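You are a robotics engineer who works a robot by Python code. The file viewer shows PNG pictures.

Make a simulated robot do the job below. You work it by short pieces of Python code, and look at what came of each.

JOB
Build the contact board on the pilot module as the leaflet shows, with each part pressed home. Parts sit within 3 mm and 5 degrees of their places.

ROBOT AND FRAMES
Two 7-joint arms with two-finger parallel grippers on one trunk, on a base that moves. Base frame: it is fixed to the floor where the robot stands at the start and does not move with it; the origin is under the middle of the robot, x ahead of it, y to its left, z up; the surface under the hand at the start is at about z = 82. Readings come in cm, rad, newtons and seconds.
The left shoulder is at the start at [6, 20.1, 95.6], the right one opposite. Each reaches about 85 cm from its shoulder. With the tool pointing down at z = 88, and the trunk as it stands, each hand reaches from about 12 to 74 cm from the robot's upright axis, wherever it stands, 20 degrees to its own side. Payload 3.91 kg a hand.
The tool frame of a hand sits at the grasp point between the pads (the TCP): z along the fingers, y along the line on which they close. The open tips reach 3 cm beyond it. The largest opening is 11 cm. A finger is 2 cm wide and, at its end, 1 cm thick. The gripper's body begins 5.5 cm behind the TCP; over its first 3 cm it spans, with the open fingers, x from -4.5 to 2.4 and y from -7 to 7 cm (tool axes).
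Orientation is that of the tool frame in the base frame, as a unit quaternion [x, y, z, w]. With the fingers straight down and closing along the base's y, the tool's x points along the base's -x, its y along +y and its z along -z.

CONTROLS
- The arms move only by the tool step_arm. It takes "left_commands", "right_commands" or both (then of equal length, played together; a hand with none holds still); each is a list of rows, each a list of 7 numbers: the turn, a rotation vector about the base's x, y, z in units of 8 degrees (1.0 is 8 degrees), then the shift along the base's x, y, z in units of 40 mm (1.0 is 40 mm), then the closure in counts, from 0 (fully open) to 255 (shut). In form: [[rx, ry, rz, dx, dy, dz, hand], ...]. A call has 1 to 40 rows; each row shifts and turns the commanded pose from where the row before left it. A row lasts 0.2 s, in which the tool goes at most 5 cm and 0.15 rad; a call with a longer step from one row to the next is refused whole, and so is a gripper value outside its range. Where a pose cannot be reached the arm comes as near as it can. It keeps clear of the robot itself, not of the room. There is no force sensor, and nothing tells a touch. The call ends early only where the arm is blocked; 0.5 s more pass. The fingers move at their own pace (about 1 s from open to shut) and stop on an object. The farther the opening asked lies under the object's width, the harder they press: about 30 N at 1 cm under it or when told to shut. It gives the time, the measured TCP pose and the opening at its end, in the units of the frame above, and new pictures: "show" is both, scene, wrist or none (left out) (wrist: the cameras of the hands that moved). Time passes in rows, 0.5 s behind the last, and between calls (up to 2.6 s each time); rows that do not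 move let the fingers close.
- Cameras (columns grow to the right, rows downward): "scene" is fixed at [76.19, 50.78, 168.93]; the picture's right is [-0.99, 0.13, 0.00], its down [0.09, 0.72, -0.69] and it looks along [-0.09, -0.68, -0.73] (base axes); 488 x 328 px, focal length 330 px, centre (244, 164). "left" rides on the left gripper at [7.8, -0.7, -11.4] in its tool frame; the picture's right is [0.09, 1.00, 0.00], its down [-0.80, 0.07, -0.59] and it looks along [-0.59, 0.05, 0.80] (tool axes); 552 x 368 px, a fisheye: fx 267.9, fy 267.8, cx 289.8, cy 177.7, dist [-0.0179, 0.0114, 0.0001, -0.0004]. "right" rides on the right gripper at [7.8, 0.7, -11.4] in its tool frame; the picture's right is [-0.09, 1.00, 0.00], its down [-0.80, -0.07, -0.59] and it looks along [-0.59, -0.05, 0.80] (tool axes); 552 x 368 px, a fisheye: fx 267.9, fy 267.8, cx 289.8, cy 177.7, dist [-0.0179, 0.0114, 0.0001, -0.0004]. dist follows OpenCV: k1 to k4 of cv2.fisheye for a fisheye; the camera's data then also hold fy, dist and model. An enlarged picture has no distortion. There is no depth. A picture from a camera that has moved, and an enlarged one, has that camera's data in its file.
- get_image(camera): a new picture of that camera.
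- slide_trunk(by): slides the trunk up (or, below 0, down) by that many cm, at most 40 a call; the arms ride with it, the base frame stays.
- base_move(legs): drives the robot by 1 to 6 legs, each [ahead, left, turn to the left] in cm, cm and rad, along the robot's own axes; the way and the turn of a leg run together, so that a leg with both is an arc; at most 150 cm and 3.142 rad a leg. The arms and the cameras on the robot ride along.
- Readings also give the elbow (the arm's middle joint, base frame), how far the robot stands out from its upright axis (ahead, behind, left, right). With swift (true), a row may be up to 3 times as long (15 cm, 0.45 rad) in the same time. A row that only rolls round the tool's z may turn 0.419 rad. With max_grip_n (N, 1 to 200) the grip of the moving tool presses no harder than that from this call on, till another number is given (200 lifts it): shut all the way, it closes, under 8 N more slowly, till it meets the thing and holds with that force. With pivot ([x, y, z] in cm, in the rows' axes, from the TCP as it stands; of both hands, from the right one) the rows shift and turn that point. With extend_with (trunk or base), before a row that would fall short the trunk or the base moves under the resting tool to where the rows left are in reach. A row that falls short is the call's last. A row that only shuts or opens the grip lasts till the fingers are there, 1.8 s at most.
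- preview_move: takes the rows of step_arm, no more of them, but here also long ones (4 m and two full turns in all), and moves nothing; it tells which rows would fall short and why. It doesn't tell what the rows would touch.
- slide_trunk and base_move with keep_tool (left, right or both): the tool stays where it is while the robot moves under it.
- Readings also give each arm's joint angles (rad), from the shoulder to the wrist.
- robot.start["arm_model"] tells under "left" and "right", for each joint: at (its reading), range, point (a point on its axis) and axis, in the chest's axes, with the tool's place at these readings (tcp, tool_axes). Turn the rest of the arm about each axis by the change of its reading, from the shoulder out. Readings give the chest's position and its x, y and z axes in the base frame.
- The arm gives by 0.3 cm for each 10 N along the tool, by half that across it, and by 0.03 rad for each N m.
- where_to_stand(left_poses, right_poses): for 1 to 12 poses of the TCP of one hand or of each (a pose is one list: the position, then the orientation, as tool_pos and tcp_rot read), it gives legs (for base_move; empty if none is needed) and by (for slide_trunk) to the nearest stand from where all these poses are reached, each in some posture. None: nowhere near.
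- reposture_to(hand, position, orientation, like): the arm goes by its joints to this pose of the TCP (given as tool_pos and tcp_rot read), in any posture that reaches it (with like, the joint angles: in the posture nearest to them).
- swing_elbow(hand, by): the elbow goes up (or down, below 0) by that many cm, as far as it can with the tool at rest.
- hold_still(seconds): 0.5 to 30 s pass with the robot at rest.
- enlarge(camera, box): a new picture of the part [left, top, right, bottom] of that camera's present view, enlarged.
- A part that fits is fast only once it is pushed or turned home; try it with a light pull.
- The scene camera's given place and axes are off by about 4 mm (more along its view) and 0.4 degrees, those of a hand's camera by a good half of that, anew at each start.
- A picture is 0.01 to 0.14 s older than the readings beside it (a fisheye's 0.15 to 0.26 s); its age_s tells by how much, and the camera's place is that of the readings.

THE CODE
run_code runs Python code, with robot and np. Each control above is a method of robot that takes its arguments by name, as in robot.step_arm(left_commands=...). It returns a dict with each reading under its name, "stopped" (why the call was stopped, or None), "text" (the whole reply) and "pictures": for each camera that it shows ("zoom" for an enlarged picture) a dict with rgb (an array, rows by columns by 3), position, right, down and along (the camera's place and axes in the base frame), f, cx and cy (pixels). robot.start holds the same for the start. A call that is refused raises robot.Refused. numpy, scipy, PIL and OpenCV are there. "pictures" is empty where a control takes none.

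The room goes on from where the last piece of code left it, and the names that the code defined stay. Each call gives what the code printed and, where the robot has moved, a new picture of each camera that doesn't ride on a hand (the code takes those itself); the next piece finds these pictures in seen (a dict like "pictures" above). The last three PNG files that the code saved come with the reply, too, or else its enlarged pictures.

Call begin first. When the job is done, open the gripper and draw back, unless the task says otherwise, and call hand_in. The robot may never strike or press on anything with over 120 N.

Request:
begin()

```text
The code runs in /workdir/runs/start0.
time_s: 0.0
left_tool_pos: [49.95, 21.61, 102.76]
left_tcp_rot: [0.0, 1.0, 0.0, 0.0]
left_opening: 11.01
left_joint angles: [-0.199, 0.41, -0.023, 1.3, -0.337, 1.497, 0.213]
left_elbow: [19.13, 28.37, 125.63]
right_tool_pos: [39.82, -19.95, 103.35]
right_tcp_rot: [0.0, 1.0, 0.0, -0.001]
right_opening: 11.02
right_joint angles: [-0.182, 0.138, 0.117, 1.66, -0.353, 1.459, 0.356]
right_elbow: [10.84, -30.83, 127.32]
trunk travel left (down, up): [-40.0, 19.0]
robot x, y, heading: [-0.31, 0.04, -0.001]
stands out: [54.4, 28.7, 35.0, 38.0]
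chest position: [0.17, -0.03, 95.65]
chest axes: [[1.0, 0.0, -0.0017], [0.0, 1.0, 0.0], [0.0017, 0.0, 1.0]]
at 0 s; pictures: scene
```

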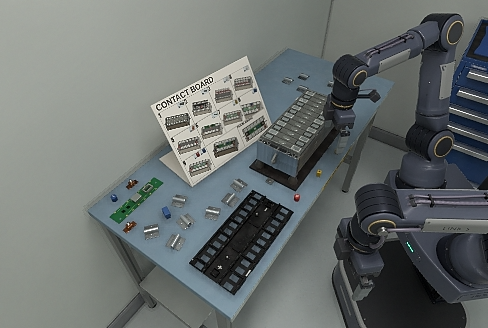

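```python
from PIL import Image
import json
print(robot.start.keys())
print({k:v for k,v in robot.start.items() if k not in ('pictures','text')})
def save(p,name):
    Image.fromarray(np.asarray(p['rgb']).astype(np.uint8)).save(name)
r=robot.enlarge(camera='scene',box=[145,50,280,190]); z=r['pictures']['zoom']; print(z['rgb'].shape, {k:v for k,v in z.items() if k!='rgb'}); save(z,'a.png')
r=robot.enlarge(camera='scene',box=[85,165,300,310]); z=r['pictures']['zoom']; save(z,'b.png')
r=robot.enlarge(camera='scene',box=[235,60,385,210]); z=r['pictures']['zoom']; save(z,'c.png')
```

```text
dict_keys(['stopped', 'text', 'time_s', 'left_tool_pos', 'left_tcp_rot', 'left_opening', 'left_joint angles', 'left_elbow', 'right_tool_pos', 'right_tcp_rot', 'right_opening', 'right_joint angles', 'right_elbow', 'trunk travel left (down, up)', 'robot x, y, heading', 'stands out', 'chest position', 'chest axes', 'pictures', 'arm_model'])
{'stopped': None, 'time_s': 0.0, 'left_tool_pos': [49.95, 21.61, 102.76], 'left_tcp_rot': [0.0, 1.0, 0.0, 0.0], 'left_opening': 11.01, 'left_joint angles': [-0.199, 0.41, -0.023, 1.3, -0.337, 1.497, 0.213], 'left_elbow': [19.13, 28.37, 125.63], 'right_tool_pos': [39.82, -19.95, 103.35], 'right_tcp_rot': [0.0, 1.0, 0.0, -0.001], 'right_opening': 11.02, 'right_joint angles': [-0.182, 0.138, 0.117, 1.66, -0.353, 1.459, 0.356], 'right_elbow': [10.84, -30.83, 127.32], 'trunk travel left (down, up)': [-40.0, 19.0], 'robot x, y, heading': [-0.31, 0.04, -0.001], 'stands out': [54.4, 28.7, 35.0, 38.0], 'chest position': [0.17, -0.03, 95.65], 'chest axes': [[1.0, 0.0, -0.0017], [0.0, 1.0, 0.0], [0.0017, 0.0, 1.0]], 'arm_model': {'left': {'at': [-0.19844, 0.41103, -0.02286, 1.29992, -0.33632, 1.49819, 0.21328], 'range': [[-2.25147, 2.25147], [-1.46608, 2.05949], [-2.56563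, 2.56563], [0.03491, 2.6529], [-2.86234, 2.86234], [-2.00713, 2.00713], [-3.00197, 3.00197]], 'point': [[5.87, 14.63, -15.09], [5.84, 20.14, 0.03], [9.8, 22.58, 9.04], [19.03, 28.27, 30.07], [28.76, 26.16, 29.38], [49.45, 21.69, 27.89], [49.47, 21.69, 20.89]], 'axis': [[-0.0016, 0.3429, 0.9394], [0.1978, 0.9209, -0.3359], [-0.3902, -0.2404, -0.8888], [0.1772, 0.9277, -0.3287], [-0.975, 0.2109, 0.0699], [0.2115, 0.9774, 0.0006], [-0.0028, 0.0, 1.0]], 'slides': [False, False, False, False, False, False, False], 'tcp': [49.51, 21.69, 7.39], 'tool_axes': [[-1.0, -0.0001, -0.0028], [-0.0001, 1.0, 0.0], [0.0028, 0.0, -1.0]]}, 'right': {'at': [-0.18099, 0.13753, 0.11624, 1.65981, -0.35238, 1.45857, 0.35675], 'range': [[-2.25147, 2.25147], [-1.46608, 2.05949], [-2.56563, 2.56563], [0.03491, 2.6529], [-2.86234, 2.86234], [-2.00713, 2.00713], [-3.00197, 3.00197]], 'point': [[5.87, -14.62, -15.09], [5.84, -20.14, 0.03], [7.19, -23.35, 9.56], [10.34, -30.83, 31.78], [19.64, -27.37, 30.68], [39.4, -20.0, 28.35], [39.42, -20.0, 21.35]], 'axis': [[0.0016, 0.3429, -0.9394], [-0.1806, 0.924, 0.337], [0.1333, -0.3165, 0.9392], [-0.2924, 0.8929, 0.3423], [0.9314, 0.3471, -0.1098], [-0.3492, 0.937, -0.0007], [0.0023, 0.0001, -1.0]], 'slides': [False, False, False, False, False, False, False], 'tcp': [39.45, -20.0, 7.85], 'tool_axes': [[-1.0, -0.0001, -0.0023], [-0.0001, 1.0, 0.0001], [0.0023, 0.0001, -1.0]]}}}
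(328, 488, 3) {'position': array([ 76.19,  50.78, 168.93]), 'right': array([-0.9919,  0.1271,  0.    ]), 'down': array([ 0.0926,  0.7226, -0.685 ]), 'along': array([-0.0871, -0.6794, -0.7285]), 'f': 774.1, 'cx': 317.8, 'cy': 267.1, 'age_s': 0.091}
at 0 s; pictures: a.png, b.png, c.png
```

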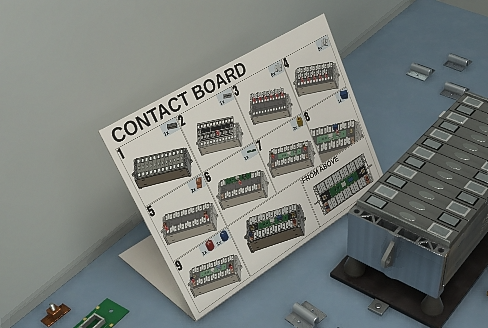

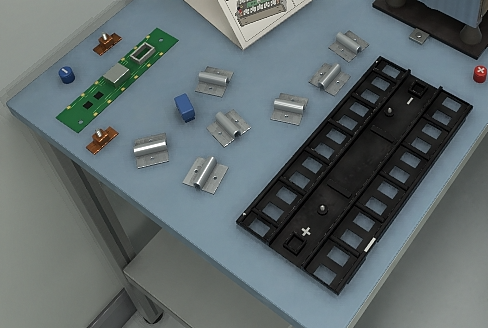

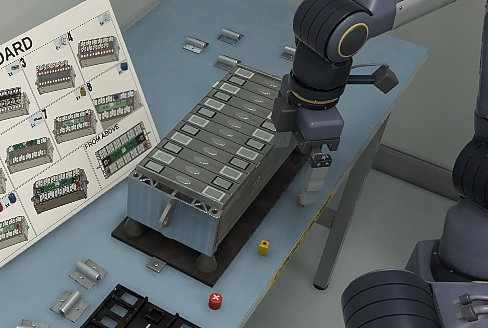

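```python
def zoom(cam,box,name=None):
    r=robot.enlarge(camera=cam,box=[float(b) for b in box]); z=r['pictures']['zoom']
    if name: save(z,name)
    return z
def tile(ims,name,cols=2,scale=1):
    h=max(i.shape[0] for i in ims); w=max(i.shape[1] for i in ims)
    rows=(len(ims)+cols-1)//cols
    out=np.zeros((rows*h,cols*w,3),np.uint8)
    for k,i in enumerate(ims):
        out[(k//cols)*h:(k//cols)*h+i.shape[0],(k%cols)*w:(k%cols)*w+i.shape[1]]=i
    im=Image.fromarray(out)
    if scale!=1: im=im.resize((int(im.width*scale),int(im.height*scale)),Image.LANCZOS)
    im.save(name)
ims=[]
for y in (55,105,150):
    for x in (145,215):
        ims.append(zoom('scene',[x,y,x+75,y+50])['rgb'])
tile(ims[:4],'a.png',2,1.5); tile(ims[4:],'b.png',2,1.5)
```

```text
at 0 s; pictures: a.png, b.png
```

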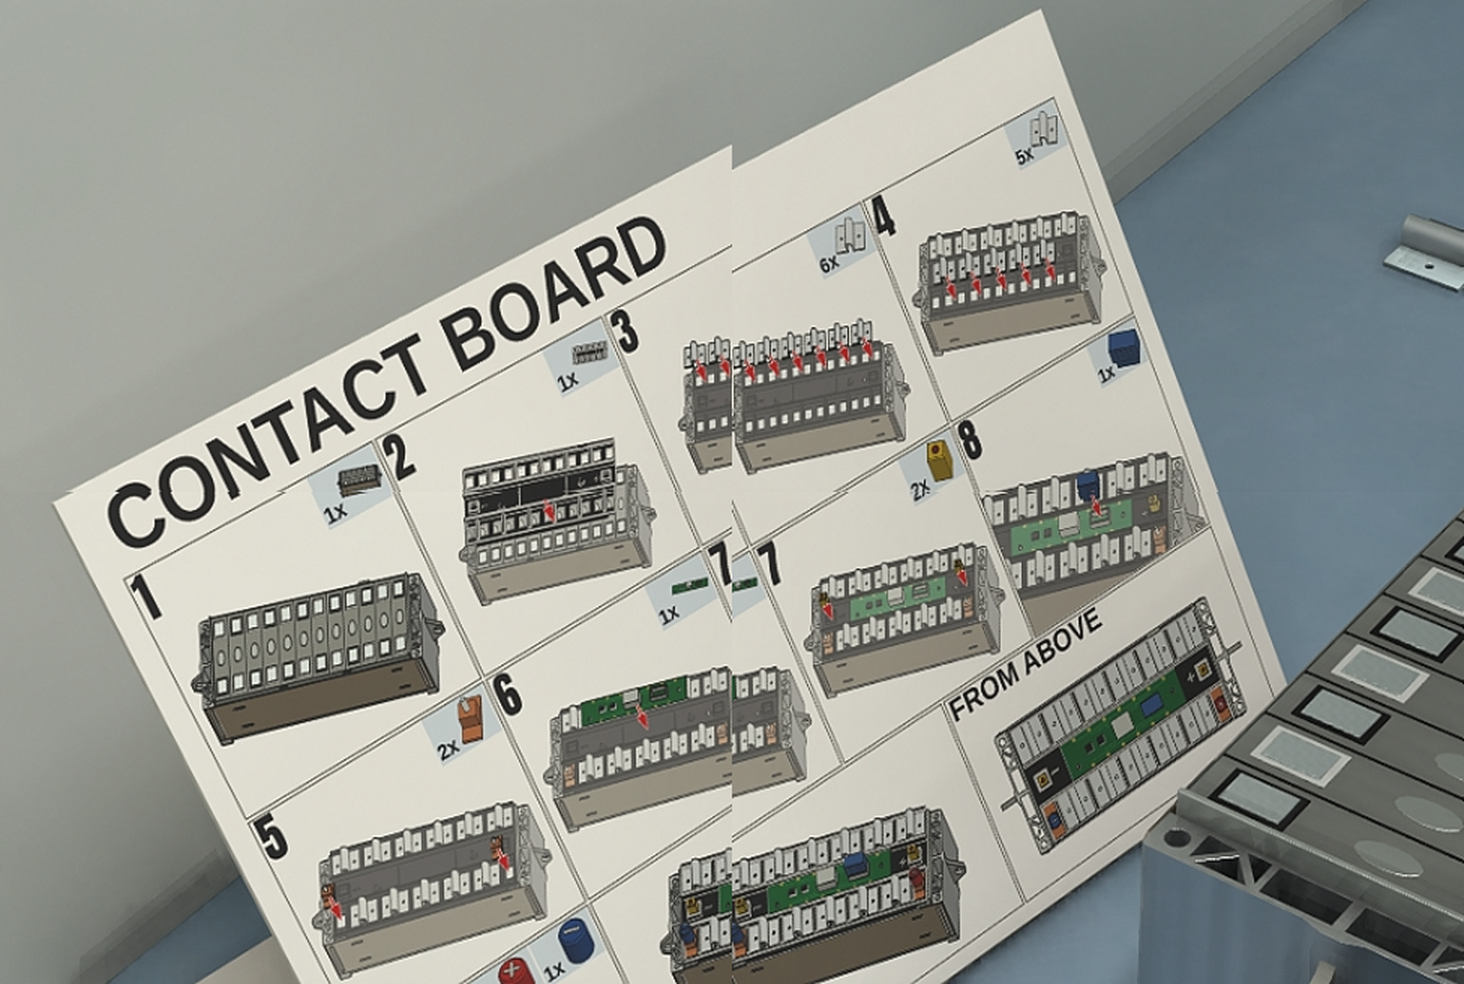

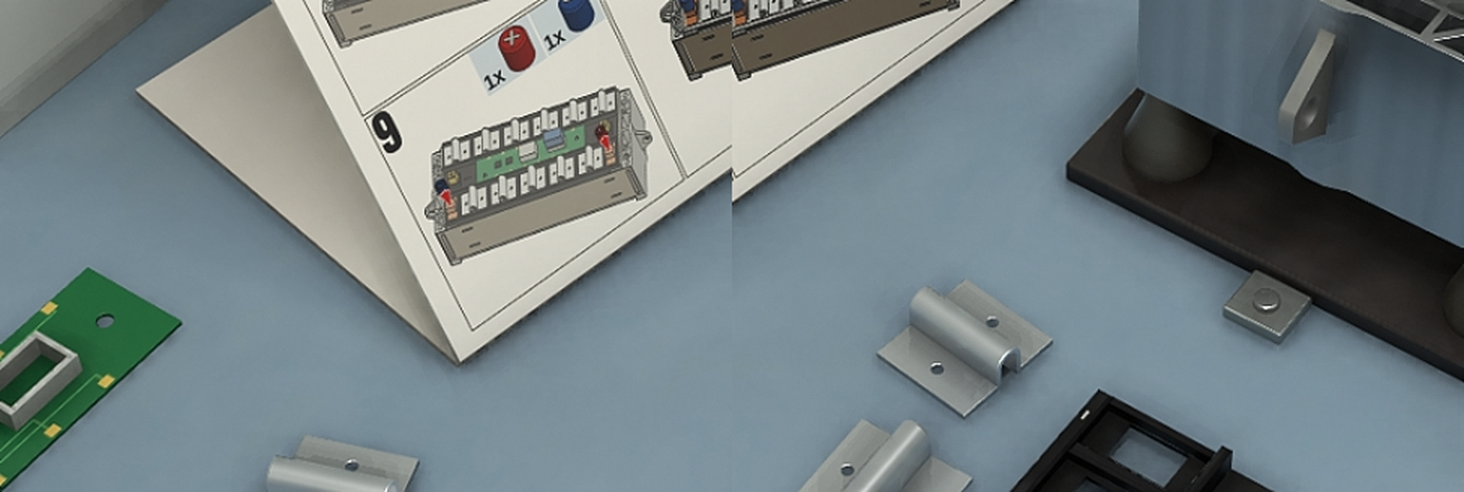

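```python
import cv2
from scipy.spatial.transform import Rotation as Rot
def ray(p,u,v):
    if p.get('model')=='fisheye' or 'dist' in p and p.get('dist') is not None and np.any(p['dist']):
        K=np.array([[p['f'],0,p['cx']],[0,p.get('fy',p['f']),p['cy']],[0,0,1.]])
        xy=cv2.fisheye.undistortPoints(np.array([[[u,v]]],float),K,np.array(p['dist'],float))[0,0]
    else:
        xy=np.array([(u-p['cx'])/p['f'],(v-p['cy'])/p.get('fy',p['f'])])
    d=np.array(p['right'])*xy[0]+np.array(p['down'])*xy[1]+np.array(p['along'])
    return np.array(p['position'],float),d/np.linalg.norm(d)
def onz(p,u,v,z):
    o,d=ray(p,u,v); return o+d*(z-o[2])/d[2]
S=robot.start['pictures']['scene']
print({k:v for k,v in S.items() if k!='rgb'})
for n,(u,v) in dict(tab1=(88,209),tab2=(233,320),tab3=(289,48),tab4=(394,80),fr1=(188,263),fr2=(234,295),fr3=(293,211),fr4=(252,190),pl1=(249,167),pl2=(296,191),red=(296,199),yel=(319,174),pcb=(137,200),leafL=(192,187),leafB=(159,159)).items():
    print(n,onz(S,u,v,82).round(1))
for c in ('left','right'):
    p=robot.get_image(camera=c)['pictures'][c]; print({k:v for k,v in p.items() if k!='rgb'}); save(p,c+'.png')
```

```text
{'position': array([ 76.19,  50.78, 168.93]), 'right': array([-0.9919,  0.1271,  0.    ]), 'down': array([ 0.0926,  0.7226, -0.685 ]), 'along': array([-0.0871, -0.6794, -0.7285]), 'f': 330.4, 'cx': 244.0, 'cy': 164.0, 'age_s': 0.091}
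tab1 [117.9 -17.   82. ]
tab2 [75.3 22.5 82. ]
tab3 [  30.8 -112.4   82. ]
tab4 [-11.8 -75.5  82. ]
fr1 [86.3  5.7 82. ]
fr2 [74.4 16.3 82. ]
fr3 [52.9 -7.9 82. ]
fr4 [ 64.7 -18.   82. ]
pl1 [ 64.2 -28.6  82. ]
pl2 [ 50.1 -15.7  82. ]
red [ 50.9 -12.5  82. ]
yel [ 40.3 -22.2  82. ]
pcb [102.6 -18.7  82. ]
leafL [ 84.6 -21.9  82. ]
leafB [ 96.4 -36.7  82. ]
{'position': array([ 42.02,  21.04, 114.16]), 'right': array([-0.0879,  0.9961, -0.0014]), 'down': array([0.8003, 0.0714, 0.5954]), 'along': array([ 0.5932,  0.0512, -0.8034]), 'f': 267.9, 'cx': 289.8, 'cy': 177.7, 'fy': 267.8, 'dist': array([-0.0179,  0.0114,  0.0001, -0.0004]), 'model': 'fisheye', 'age_s': 0.195}
{'position': array([ 32.03, -19.38, 114.58]), 'right': array([ 0.0881,  0.9961, -0.0016]), 'down': array([ 0.8009, -0.0699,  0.5946]), 'along': array([ 0.5922, -0.0537, -0.804 ]), 'f': 267.9, 'cx': 289.8, 'cy': 177.7, 'fy': 267.8, 'dist': array([-0.0179,  0.0114,  0.0001, -0.0004]), 'model': 'fisheye', 'age_s': 0.255}
at 0 s; pictures: left.png, right.png
```

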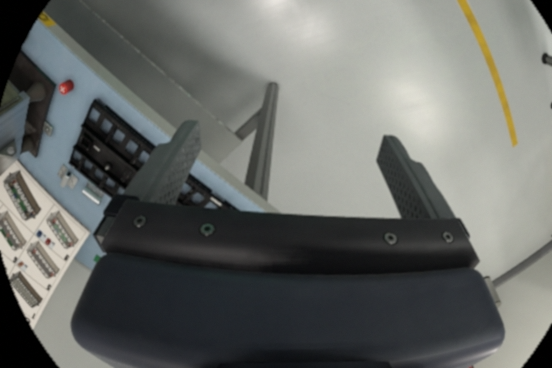

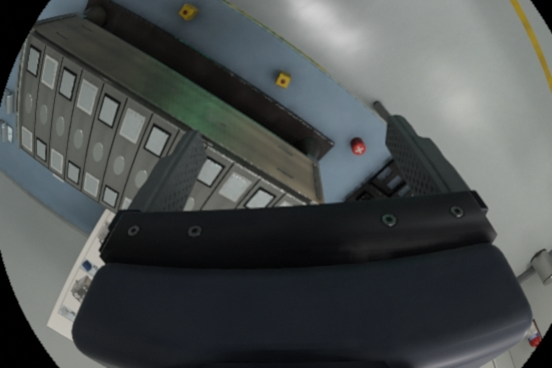

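```python
ims=[]
for box in ([95,170,175,224],[130,195,210,249],[190,170,270,224],[185,240,265,294],[225,190,305,244],[270,65,350,119]):
    ims.append(zoom('scene',box)['rgb'])
tile(ims[:4],'a.png',2,1.5)
ims=ims[4:]+[zoom('scene',[250,100,330,154])['rgb'],zoom('scene',[245,140,325,194])['rgb']]
tile(ims,'b.png',2,1.5)
```

```text
at 0 s; pictures: a.png, b.png
```

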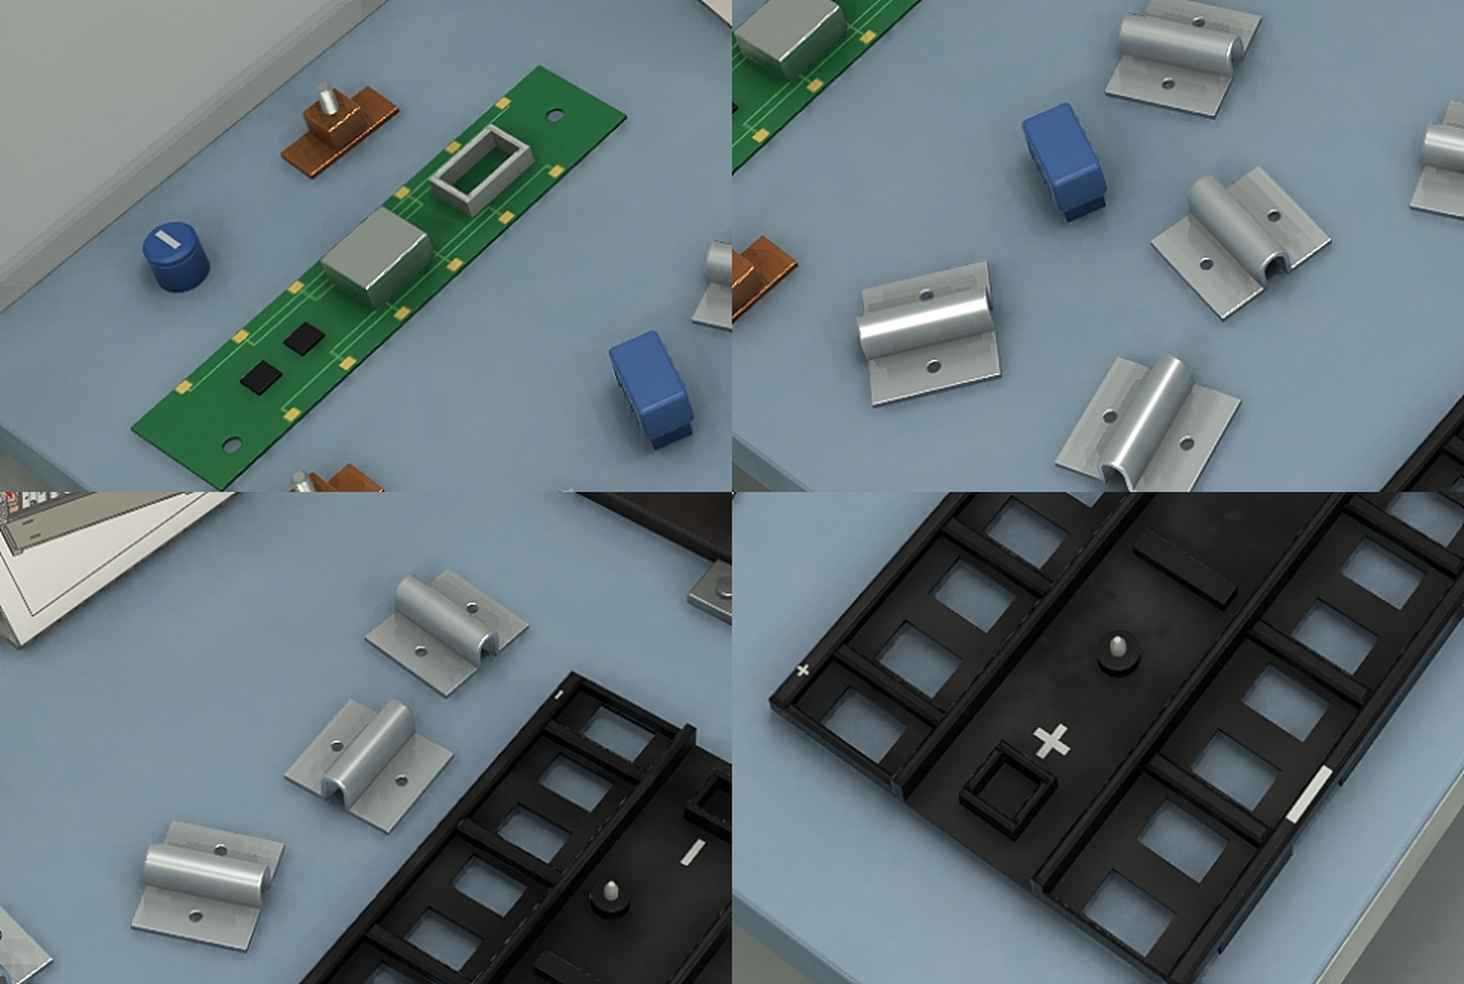

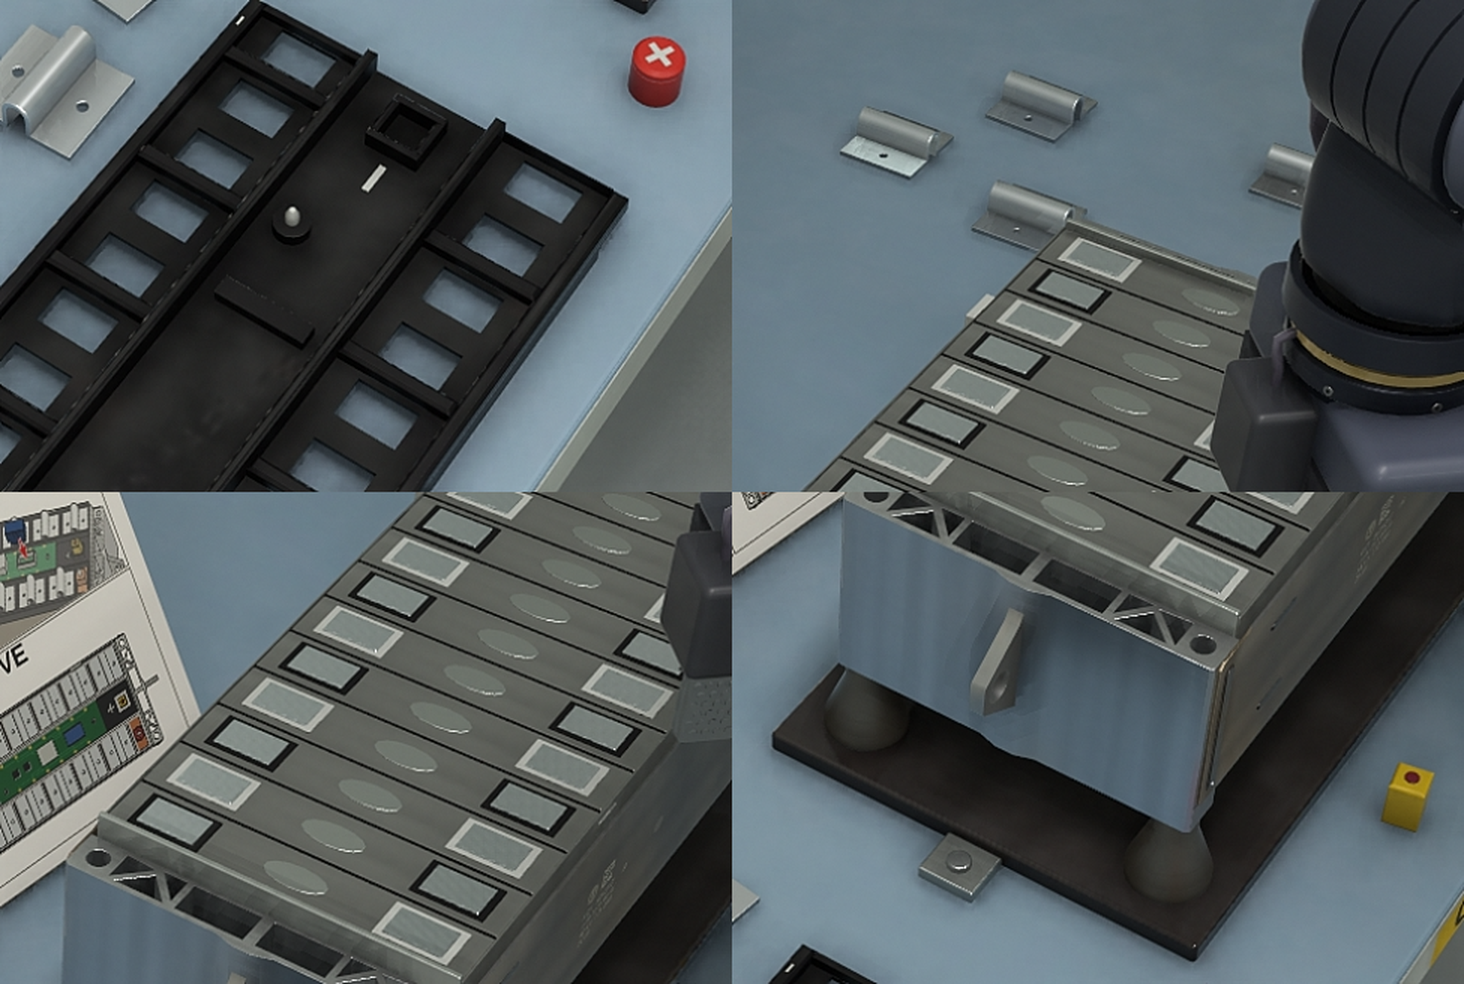

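```python
a=zoom('scene',[300,200,488,328]); b=zoom('scene',[90,210,270,328]); c=zoom('scene',[300,90,488,220]); d=zoom('left',[130,0,400,200])
tile([a['rgb'],b['rgb'],c['rgb'],d['rgb']],'a.png',2,1.3)
TH=np.radians(-41.6)
Rw=Rot.from_euler('z',TH).as_matrix()  # work->base
def W(p): return Rw.T@np.array(p,float)
def B(p): return Rw@np.array(p,float)
for n,(u,v,z) in dict(t1=(88,209,82),t2=(233,320,82),t3=(289,48,82),t4=(394,80,82),leg=(150,305,0),leg2=(344,191,0)).items(): print(n,W(onz(S,u,v,z)).round(1))
```

```text
t1 [99.4 65.5 82. ]
t2 [41.4 66.8 82. ]
t3 [ 97.6 -63.6  82. ]
t4 [ 41.3 -64.3  82. ]
leg [97.  63.9  0. ]
leg2 [ 45.3 -59.4   0. ]
at 0 s; pictures: a.png
```

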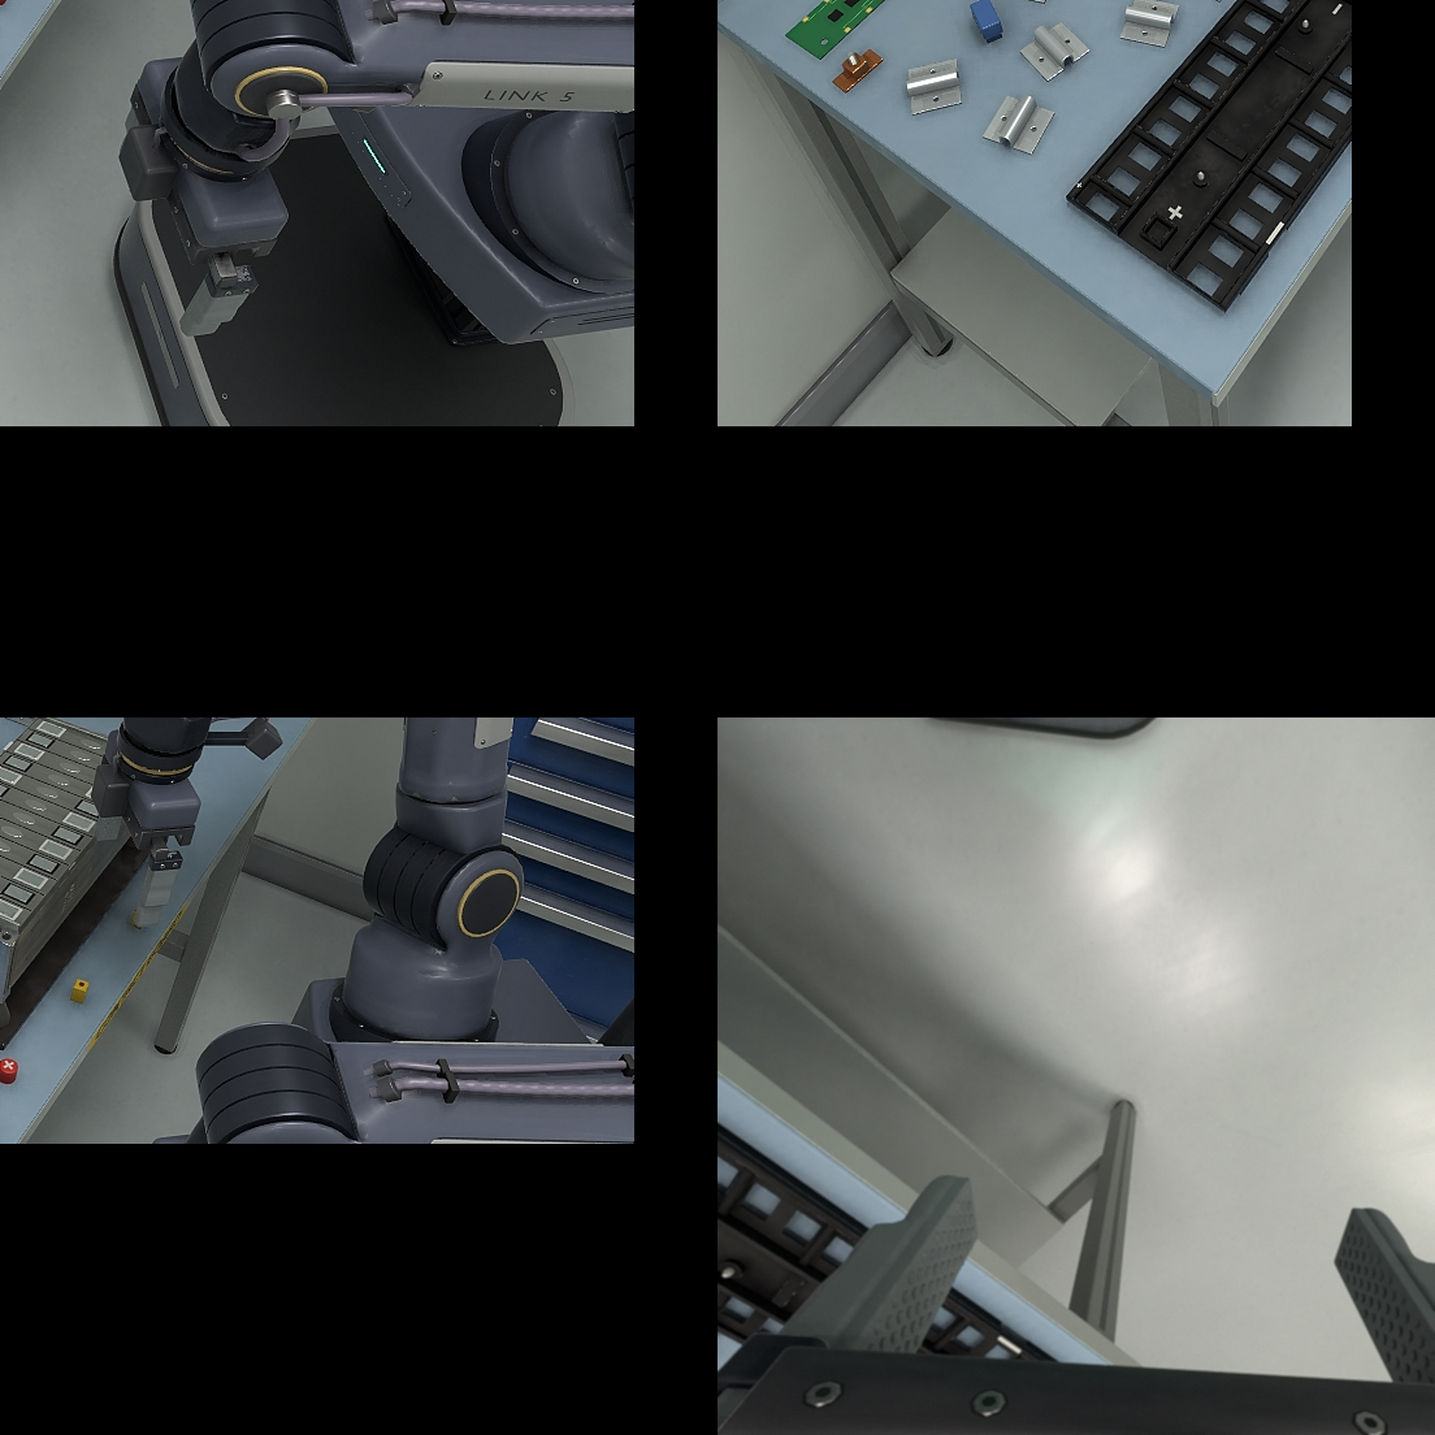

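```python
np.set_printoptions(suppress=True,precision=3,linewidth=160)
last=dict(robot.start)
RW=Rot.from_euler('z',TH)
DOWN=Rot.from_quat([0,1,0,0])
grip={'left':0,'right':0}
def upd(r):
    for k,v in r.items():
        if k not in('pictures','text'): last[k]=v
    if r.get('stopped'): print('STOPPED:',r['stopped'])
    return r
def meas(h):  # work frame
    return W(last[h+'_tool_pos']), RW.inv()*Rot.from_quat(last[h+'_tcp_rot'])
def ori(yaw,tilt=0,roll=0):
    # yaw deg about work z; tilt about tool y; roll about tool x
    return Rot.from_euler('z',yaw,degrees=True)*DOWN*Rot.from_euler('y',tilt,degrees=True)*Rot.from_euler('x',roll,degrees=True)
def yaw_of(R):
    y=R.as_matrix()[:,1]; return np.degrees(np.arctan2(-y[0],y[1]))
cmd={h:meas(h) for h in('left','right')}
def sync(h=None):
    for k in ([h] if h else ['left','right']): cmd[k]=meas(k)
def rows_for(p0,R0,p1,R1,g,step=3.0,rstep=0.12,rv=None):
    dp=B(np.array(p1,float)-p0)
    if rv is None: rv=(R1*R0.inv()).as_rotvec()
    rvb=B(rv)
    n=max(1,int(np.ceil(max(np.linalg.norm(dp)/step,np.linalg.norm(rvb)/rstep))))
    return [list(np.degrees(rvb)/8/n)+list(dp/4/n)+[g] for i in range(n)]
def st(h):
    p,R=meas(h); m=R.as_matrix()
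    print(h,'pos',p.round(2),'yaw %.2f'%yaw_of(R),'zax',m[:,2].round(3),'open',last[h+'_opening'],'err',(p-cmd[h][0]).round(2),'rerr',np.degrees((R*cmd[h][1].inv()).as_rotvec()).round(2),'q',last[h+'_joint angles'])
def send(h,rows,**kw):
    r=None
    for i in range(0,len(rows),40):
        r=upd(robot.step_arm(**{h+'_commands':[[float(x) for x in w] for w in rows[i:i+40]]},**kw))
        if r.get('stopped'): break
    return r
def mv(h,p=None,R=None,g=None,step=3.0,rstep=0.12,d=None,rv=None,quiet=False,hold=0,**kw):
    p0,R0=cmd[h]
    if p is None: p=p0.copy()
    p=np.array(p,float)
    if d is not None: p=p+np.array(d,float)
    if R is None: R=R0
    if g is not None: grip[h]=g
    rows=rows_for(p0,R0,p,R,grip[h],step,rstep,rv)+[[0]*6+[grip[h]]]*hold
    r=send(h,rows,**kw)
    cmd[h]=(p,R)
    if r.get('stopped'):
        print(r['text']); sync(h)
    if not quiet: st(h)
    return r
r=mv('left',d=[0,0,7]); print(r['text'])
r=mv('right',d=[0,0,7])
print(robot.get_image(camera='scene').keys())
for z in (0,50,100): print(z,W(onz(S,450,120,z)),W(onz(S,455,180,z)),W(onz(S,465,55,z)))
```

```text
left pos [ 22.89  49.3  110.  ] yaw 41.60 zax [-0.001 -0.001 -1.   ] open 11.01 err [-0.11 -0.02  0.24] rerr [-0.08  0.09  0.  ] q [-0.243, 0.419, -0.012, 1.073, -0.339, 1.723, 0.192]
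time_s: 1.7
left_tool_pos: [49.85, 21.67, 110.0]
left_tcp_rot: [0.0, 1.0, 0.0, -0.001]
left_opening: 11.01
left_joint angles: [-0.243, 0.419, -0.012, 1.073, -0.339, 1.723, 0.192]
left_elbow: [18.91, 27.62, 125.61]
right_tool_pos: [39.82, -19.94, 103.39]
right_tcp_rot: [0.0, 1.0, 0.0, -0.001]
right_opening: 11.02
right_joint angles: [-0.182, 0.138, 0.117, 1.658, -0.353, 1.461, 0.356]
right_elbow: [10.84, -30.83, 127.32]
left joints allow a turn about the tool's z of: [3.316, -2.967]
trunk travel left (down, up): [-40.0, 19.0]
robot x, y, heading: [-0.31, 0.04, -0.001]
stands out: [54.3, 28.7, 34.4, 37.9]
chest position: [0.17, -0.03, 95.65]
chest axes: [[1.0, 0.0, -0.0017], [0.0, 1.0, 0.0], [0.0017, 0.0, 1.0]]
right pos [ 43.16  11.45 110.17] yaw 41.60 zax [-0.001 -0.001 -1.   ] open 11.02 err [ 0.14 -0.06 -0.18] rerr [0. 0. 0.] q [-0.222, 0.136, 0.143, 1.447, -0.347, 1.682, 0.347]
dict_keys(['stopped', 'text', 'taken', 'pictures'])
0 [   3.519 -175.825    0.   ] [ -12.563 -110.298    0.   ] [  12.766 -295.128   -0.   ]
50 [  9.362 -97.573  50.   ] [ -1.96  -51.441  50.   ] [  15.872 -181.564   50.   ]
100 [ 15.205 -19.321 100.   ] [  8.643   7.417 100.   ] [ 18.978 -68.001 100.   ]
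at 3 s; pictures: scene
```

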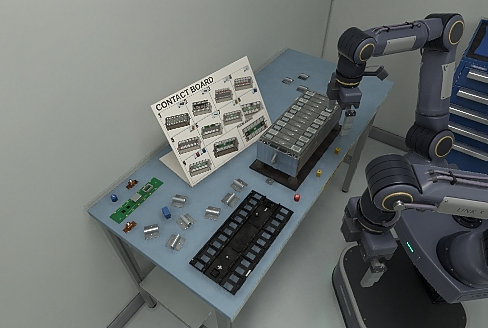

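```python
r=upd(robot.base_move(legs=[[0,0,float(TH)]])); print(r['text']); sync(); st('left'); st('right')
```

```text
time_s: 5.6
left_tool_pos: [51.51, -17.2, 109.85]
left_tcp_rot: [0.359, 0.933, 0.001, 0.0]
left_opening: 11.01
left_joint angles: [-0.243, 0.419, -0.012, 1.073, -0.34, 1.724, 0.192]
left_elbow: [32.79, 7.51, 125.67]
right_tool_pos: [16.06, -41.67, 110.28]
right_tcp_rot: [0.359, 0.933, 0.0, -0.001]
right_opening: 11.02
right_joint angles: [-0.222, 0.136, 0.143, 1.447, -0.347, 1.682, 0.347]
right_elbow: [-12.76, -29.76, 127.52]
trunk travel left (down, up): [-40.0, 19.0]
robot x, y, heading: [0.07, -0.09, -0.732]
stands out: [54.3, 28.7, 34.4, 38.0]
chest position: [0.08, -0.06, 95.54]
chest axes: [[0.7419, -0.6705, -0.0017], [0.6705, 0.7419, 0.0002], [0.0011, -0.0013, 1.0]]
left pos [ 49.94  21.34 109.85] yaw -0.49 zax [-0.001  0.002 -1.   ] open 11.01 err [0. 0. 0.] rerr [0. 0. 0.] q [-0.243, 0.419, -0.012, 1.073, -0.34, 1.724, 0.192]
right pos [ 39.68 -20.5  110.28] yaw -0.49 zax [-0.002 -0.001 -1.   ] open 11.02 err [0. 0. 0.] rerr [0. 0. 0.] q [-0.222, 0.136, 0.143, 1.447, -0.347, 1.682, 0.347]
at 6 s; pictures: scene
```

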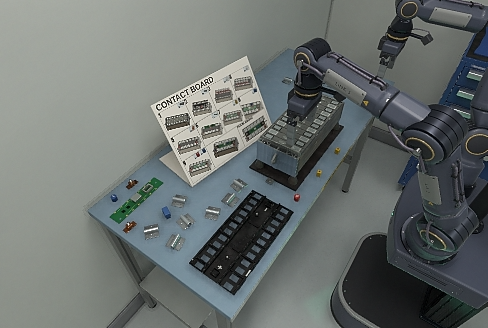

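```python
r=upd(robot.base_move(legs=[[12,8,0.006]])); sync(); print(last['robot x, y, heading'],W(last['chest position']))
AM=robot.start['arm_model']
def fk(h,q=None,rd=None):
    rd=rd or last
    m=AM[h]; q=np.array(rd[h+'_joint angles'] if q is None else q)
    T=np.eye(4)
    for i in range(7):
        ax=np.array(m['axis'][i]); ax=ax/np.linalg.norm(ax); pt=np.array(m['point'][i])
        Ri=Rot.from_rotvec(ax*(q[i]-m['at'][i])).as_matrix()
        Ti=np.eye(4); Ti[:3,:3]=Ri; Ti[:3,3]=pt-Ri@pt
        T=T@Ti
    p=T[:3,:3]@np.array(m['tcp'])+T[:3,3]
    Rt=T[:3,:3]@np.array(m['tool_axes']).T
    C=np.array(rd['chest axes']).T
    return W(C@p+np.array(rd['chest position'])), Rot.from_matrix(Rw.T@C@Rt)
for k in range(8):
    mv('left',d=[0,1.0*(1 if k%2==0 else -1),0],quiet=True)
    print(cmd['left'][0].round(2),meas('left')[0].round(2),fk('left')[0].round(2),W(last['chest position']).round(2),last['left_tcp_rot'],meas('right')[0].round(2))
```

```text
[14.35, -2.26, -0.732] [12.356  7.908 95.54 ]
[ 61.95  30.56 109.85] [ 61.92  30.5  109.93] [ 61.87  30.51 110.02] [12.31  7.91 95.54] [0.356, 0.935, 0.001, -0.001] [ 51.79 -12.32 110.21]
[ 61.95  29.56 109.85] [ 62.01  29.45 109.79] [ 62.01  29.5  109.98] [12.32  7.89 95.54] [0.356, 0.935, 0.001, -0.001] [ 51.8  -12.34 110.2 ]
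[ 61.95  30.56 109.85] [ 62.08  30.6  109.83] [ 61.97  30.44 109.95] [12.32  7.89 95.54] [0.356, 0.935, 0.001, -0.001] [ 51.79 -12.34 110.2 ]
[ 61.95  29.56 109.85] [ 62.03  29.35 109.83] [ 62.    29.44 109.97] [12.32  7.89 95.54] [0.356, 0.935, 0.001, -0.001] [ 51.79 -12.34 110.2 ]
[ 61.95  30.56 109.85] [ 62.12  30.42 109.8 ] [ 62.01  30.48 109.86] [12.32  7.9  95.54] [0.356, 0.935, 0.001, -0.001] [ 51.78 -12.33 110.2 ]
[ 61.95  29.56 109.85] [ 62.01  29.45 109.73] [ 61.98  29.44 109.86] [12.32  7.89 95.54] [0.356, 0.935, 0.001, -0.001] [ 51.87 -12.32 110.27]
[ 61.95  30.56 109.85] [ 62.04  30.54 109.92] [ 61.93  30.52 109.88] [12.31  7.91 95.54] [0.356, 0.935, 0.001, -0.001] [ 51.87 -12.28 110.28]
[ 61.95  29.56 109.85] [ 62.19  29.53 109.67] [ 61.99  29.43 109.99] [12.33  7.88 95.54] [0.356, 0.935, 0.001, -0.001] [ 51.87 -12.32 110.27]
at 12 s; pictures: scene
```

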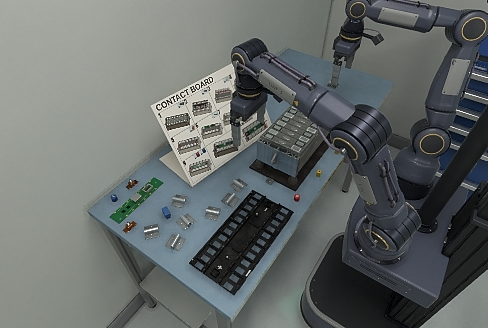

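```python
mv('left',[68,21,107],ori(0,-35))
def pic(c,name=None):
    p=robot.get_image(camera=c)['pictures'][c]
    if name: save(p,name)
    return p
p=pic('left','a.png')
```

```text
left pos [ 67.96  21.05 106.95] yaw -0.07 zax [ 0.577 -0.001 -0.817] open 11.01 err [-0.04  0.05 -0.05] rerr [-0.03 -0.25 -0.07] q [-0.422, 0.328, -0.024, 1.497, -0.644, 0.922, 0.588]
at 14 s; pictures: scene, a.png
```

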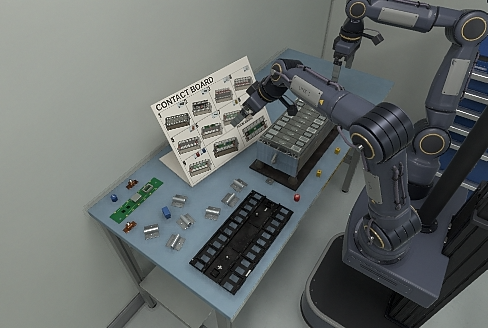

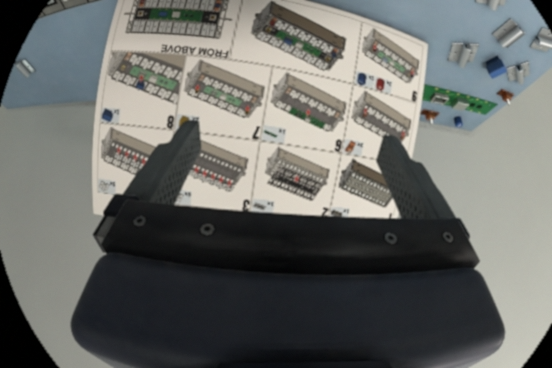

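```python
def zr(box): return zoom('left',box)['rgb'][::-1,::-1]
tile([zr([115,0,245,70]),zr([240,0,355,76]),zr([345,20,435,90]),zr([100,50,200,125])],'a.png',2,1.4)
tile([zr([175,55,280,130]),zr([260,65,360,140]),zr([335,85,425,155]),zr([255,140,345,205])],'b.png',2,1.4)
```

```text
at 14 s; pictures: a.png, b.png
```

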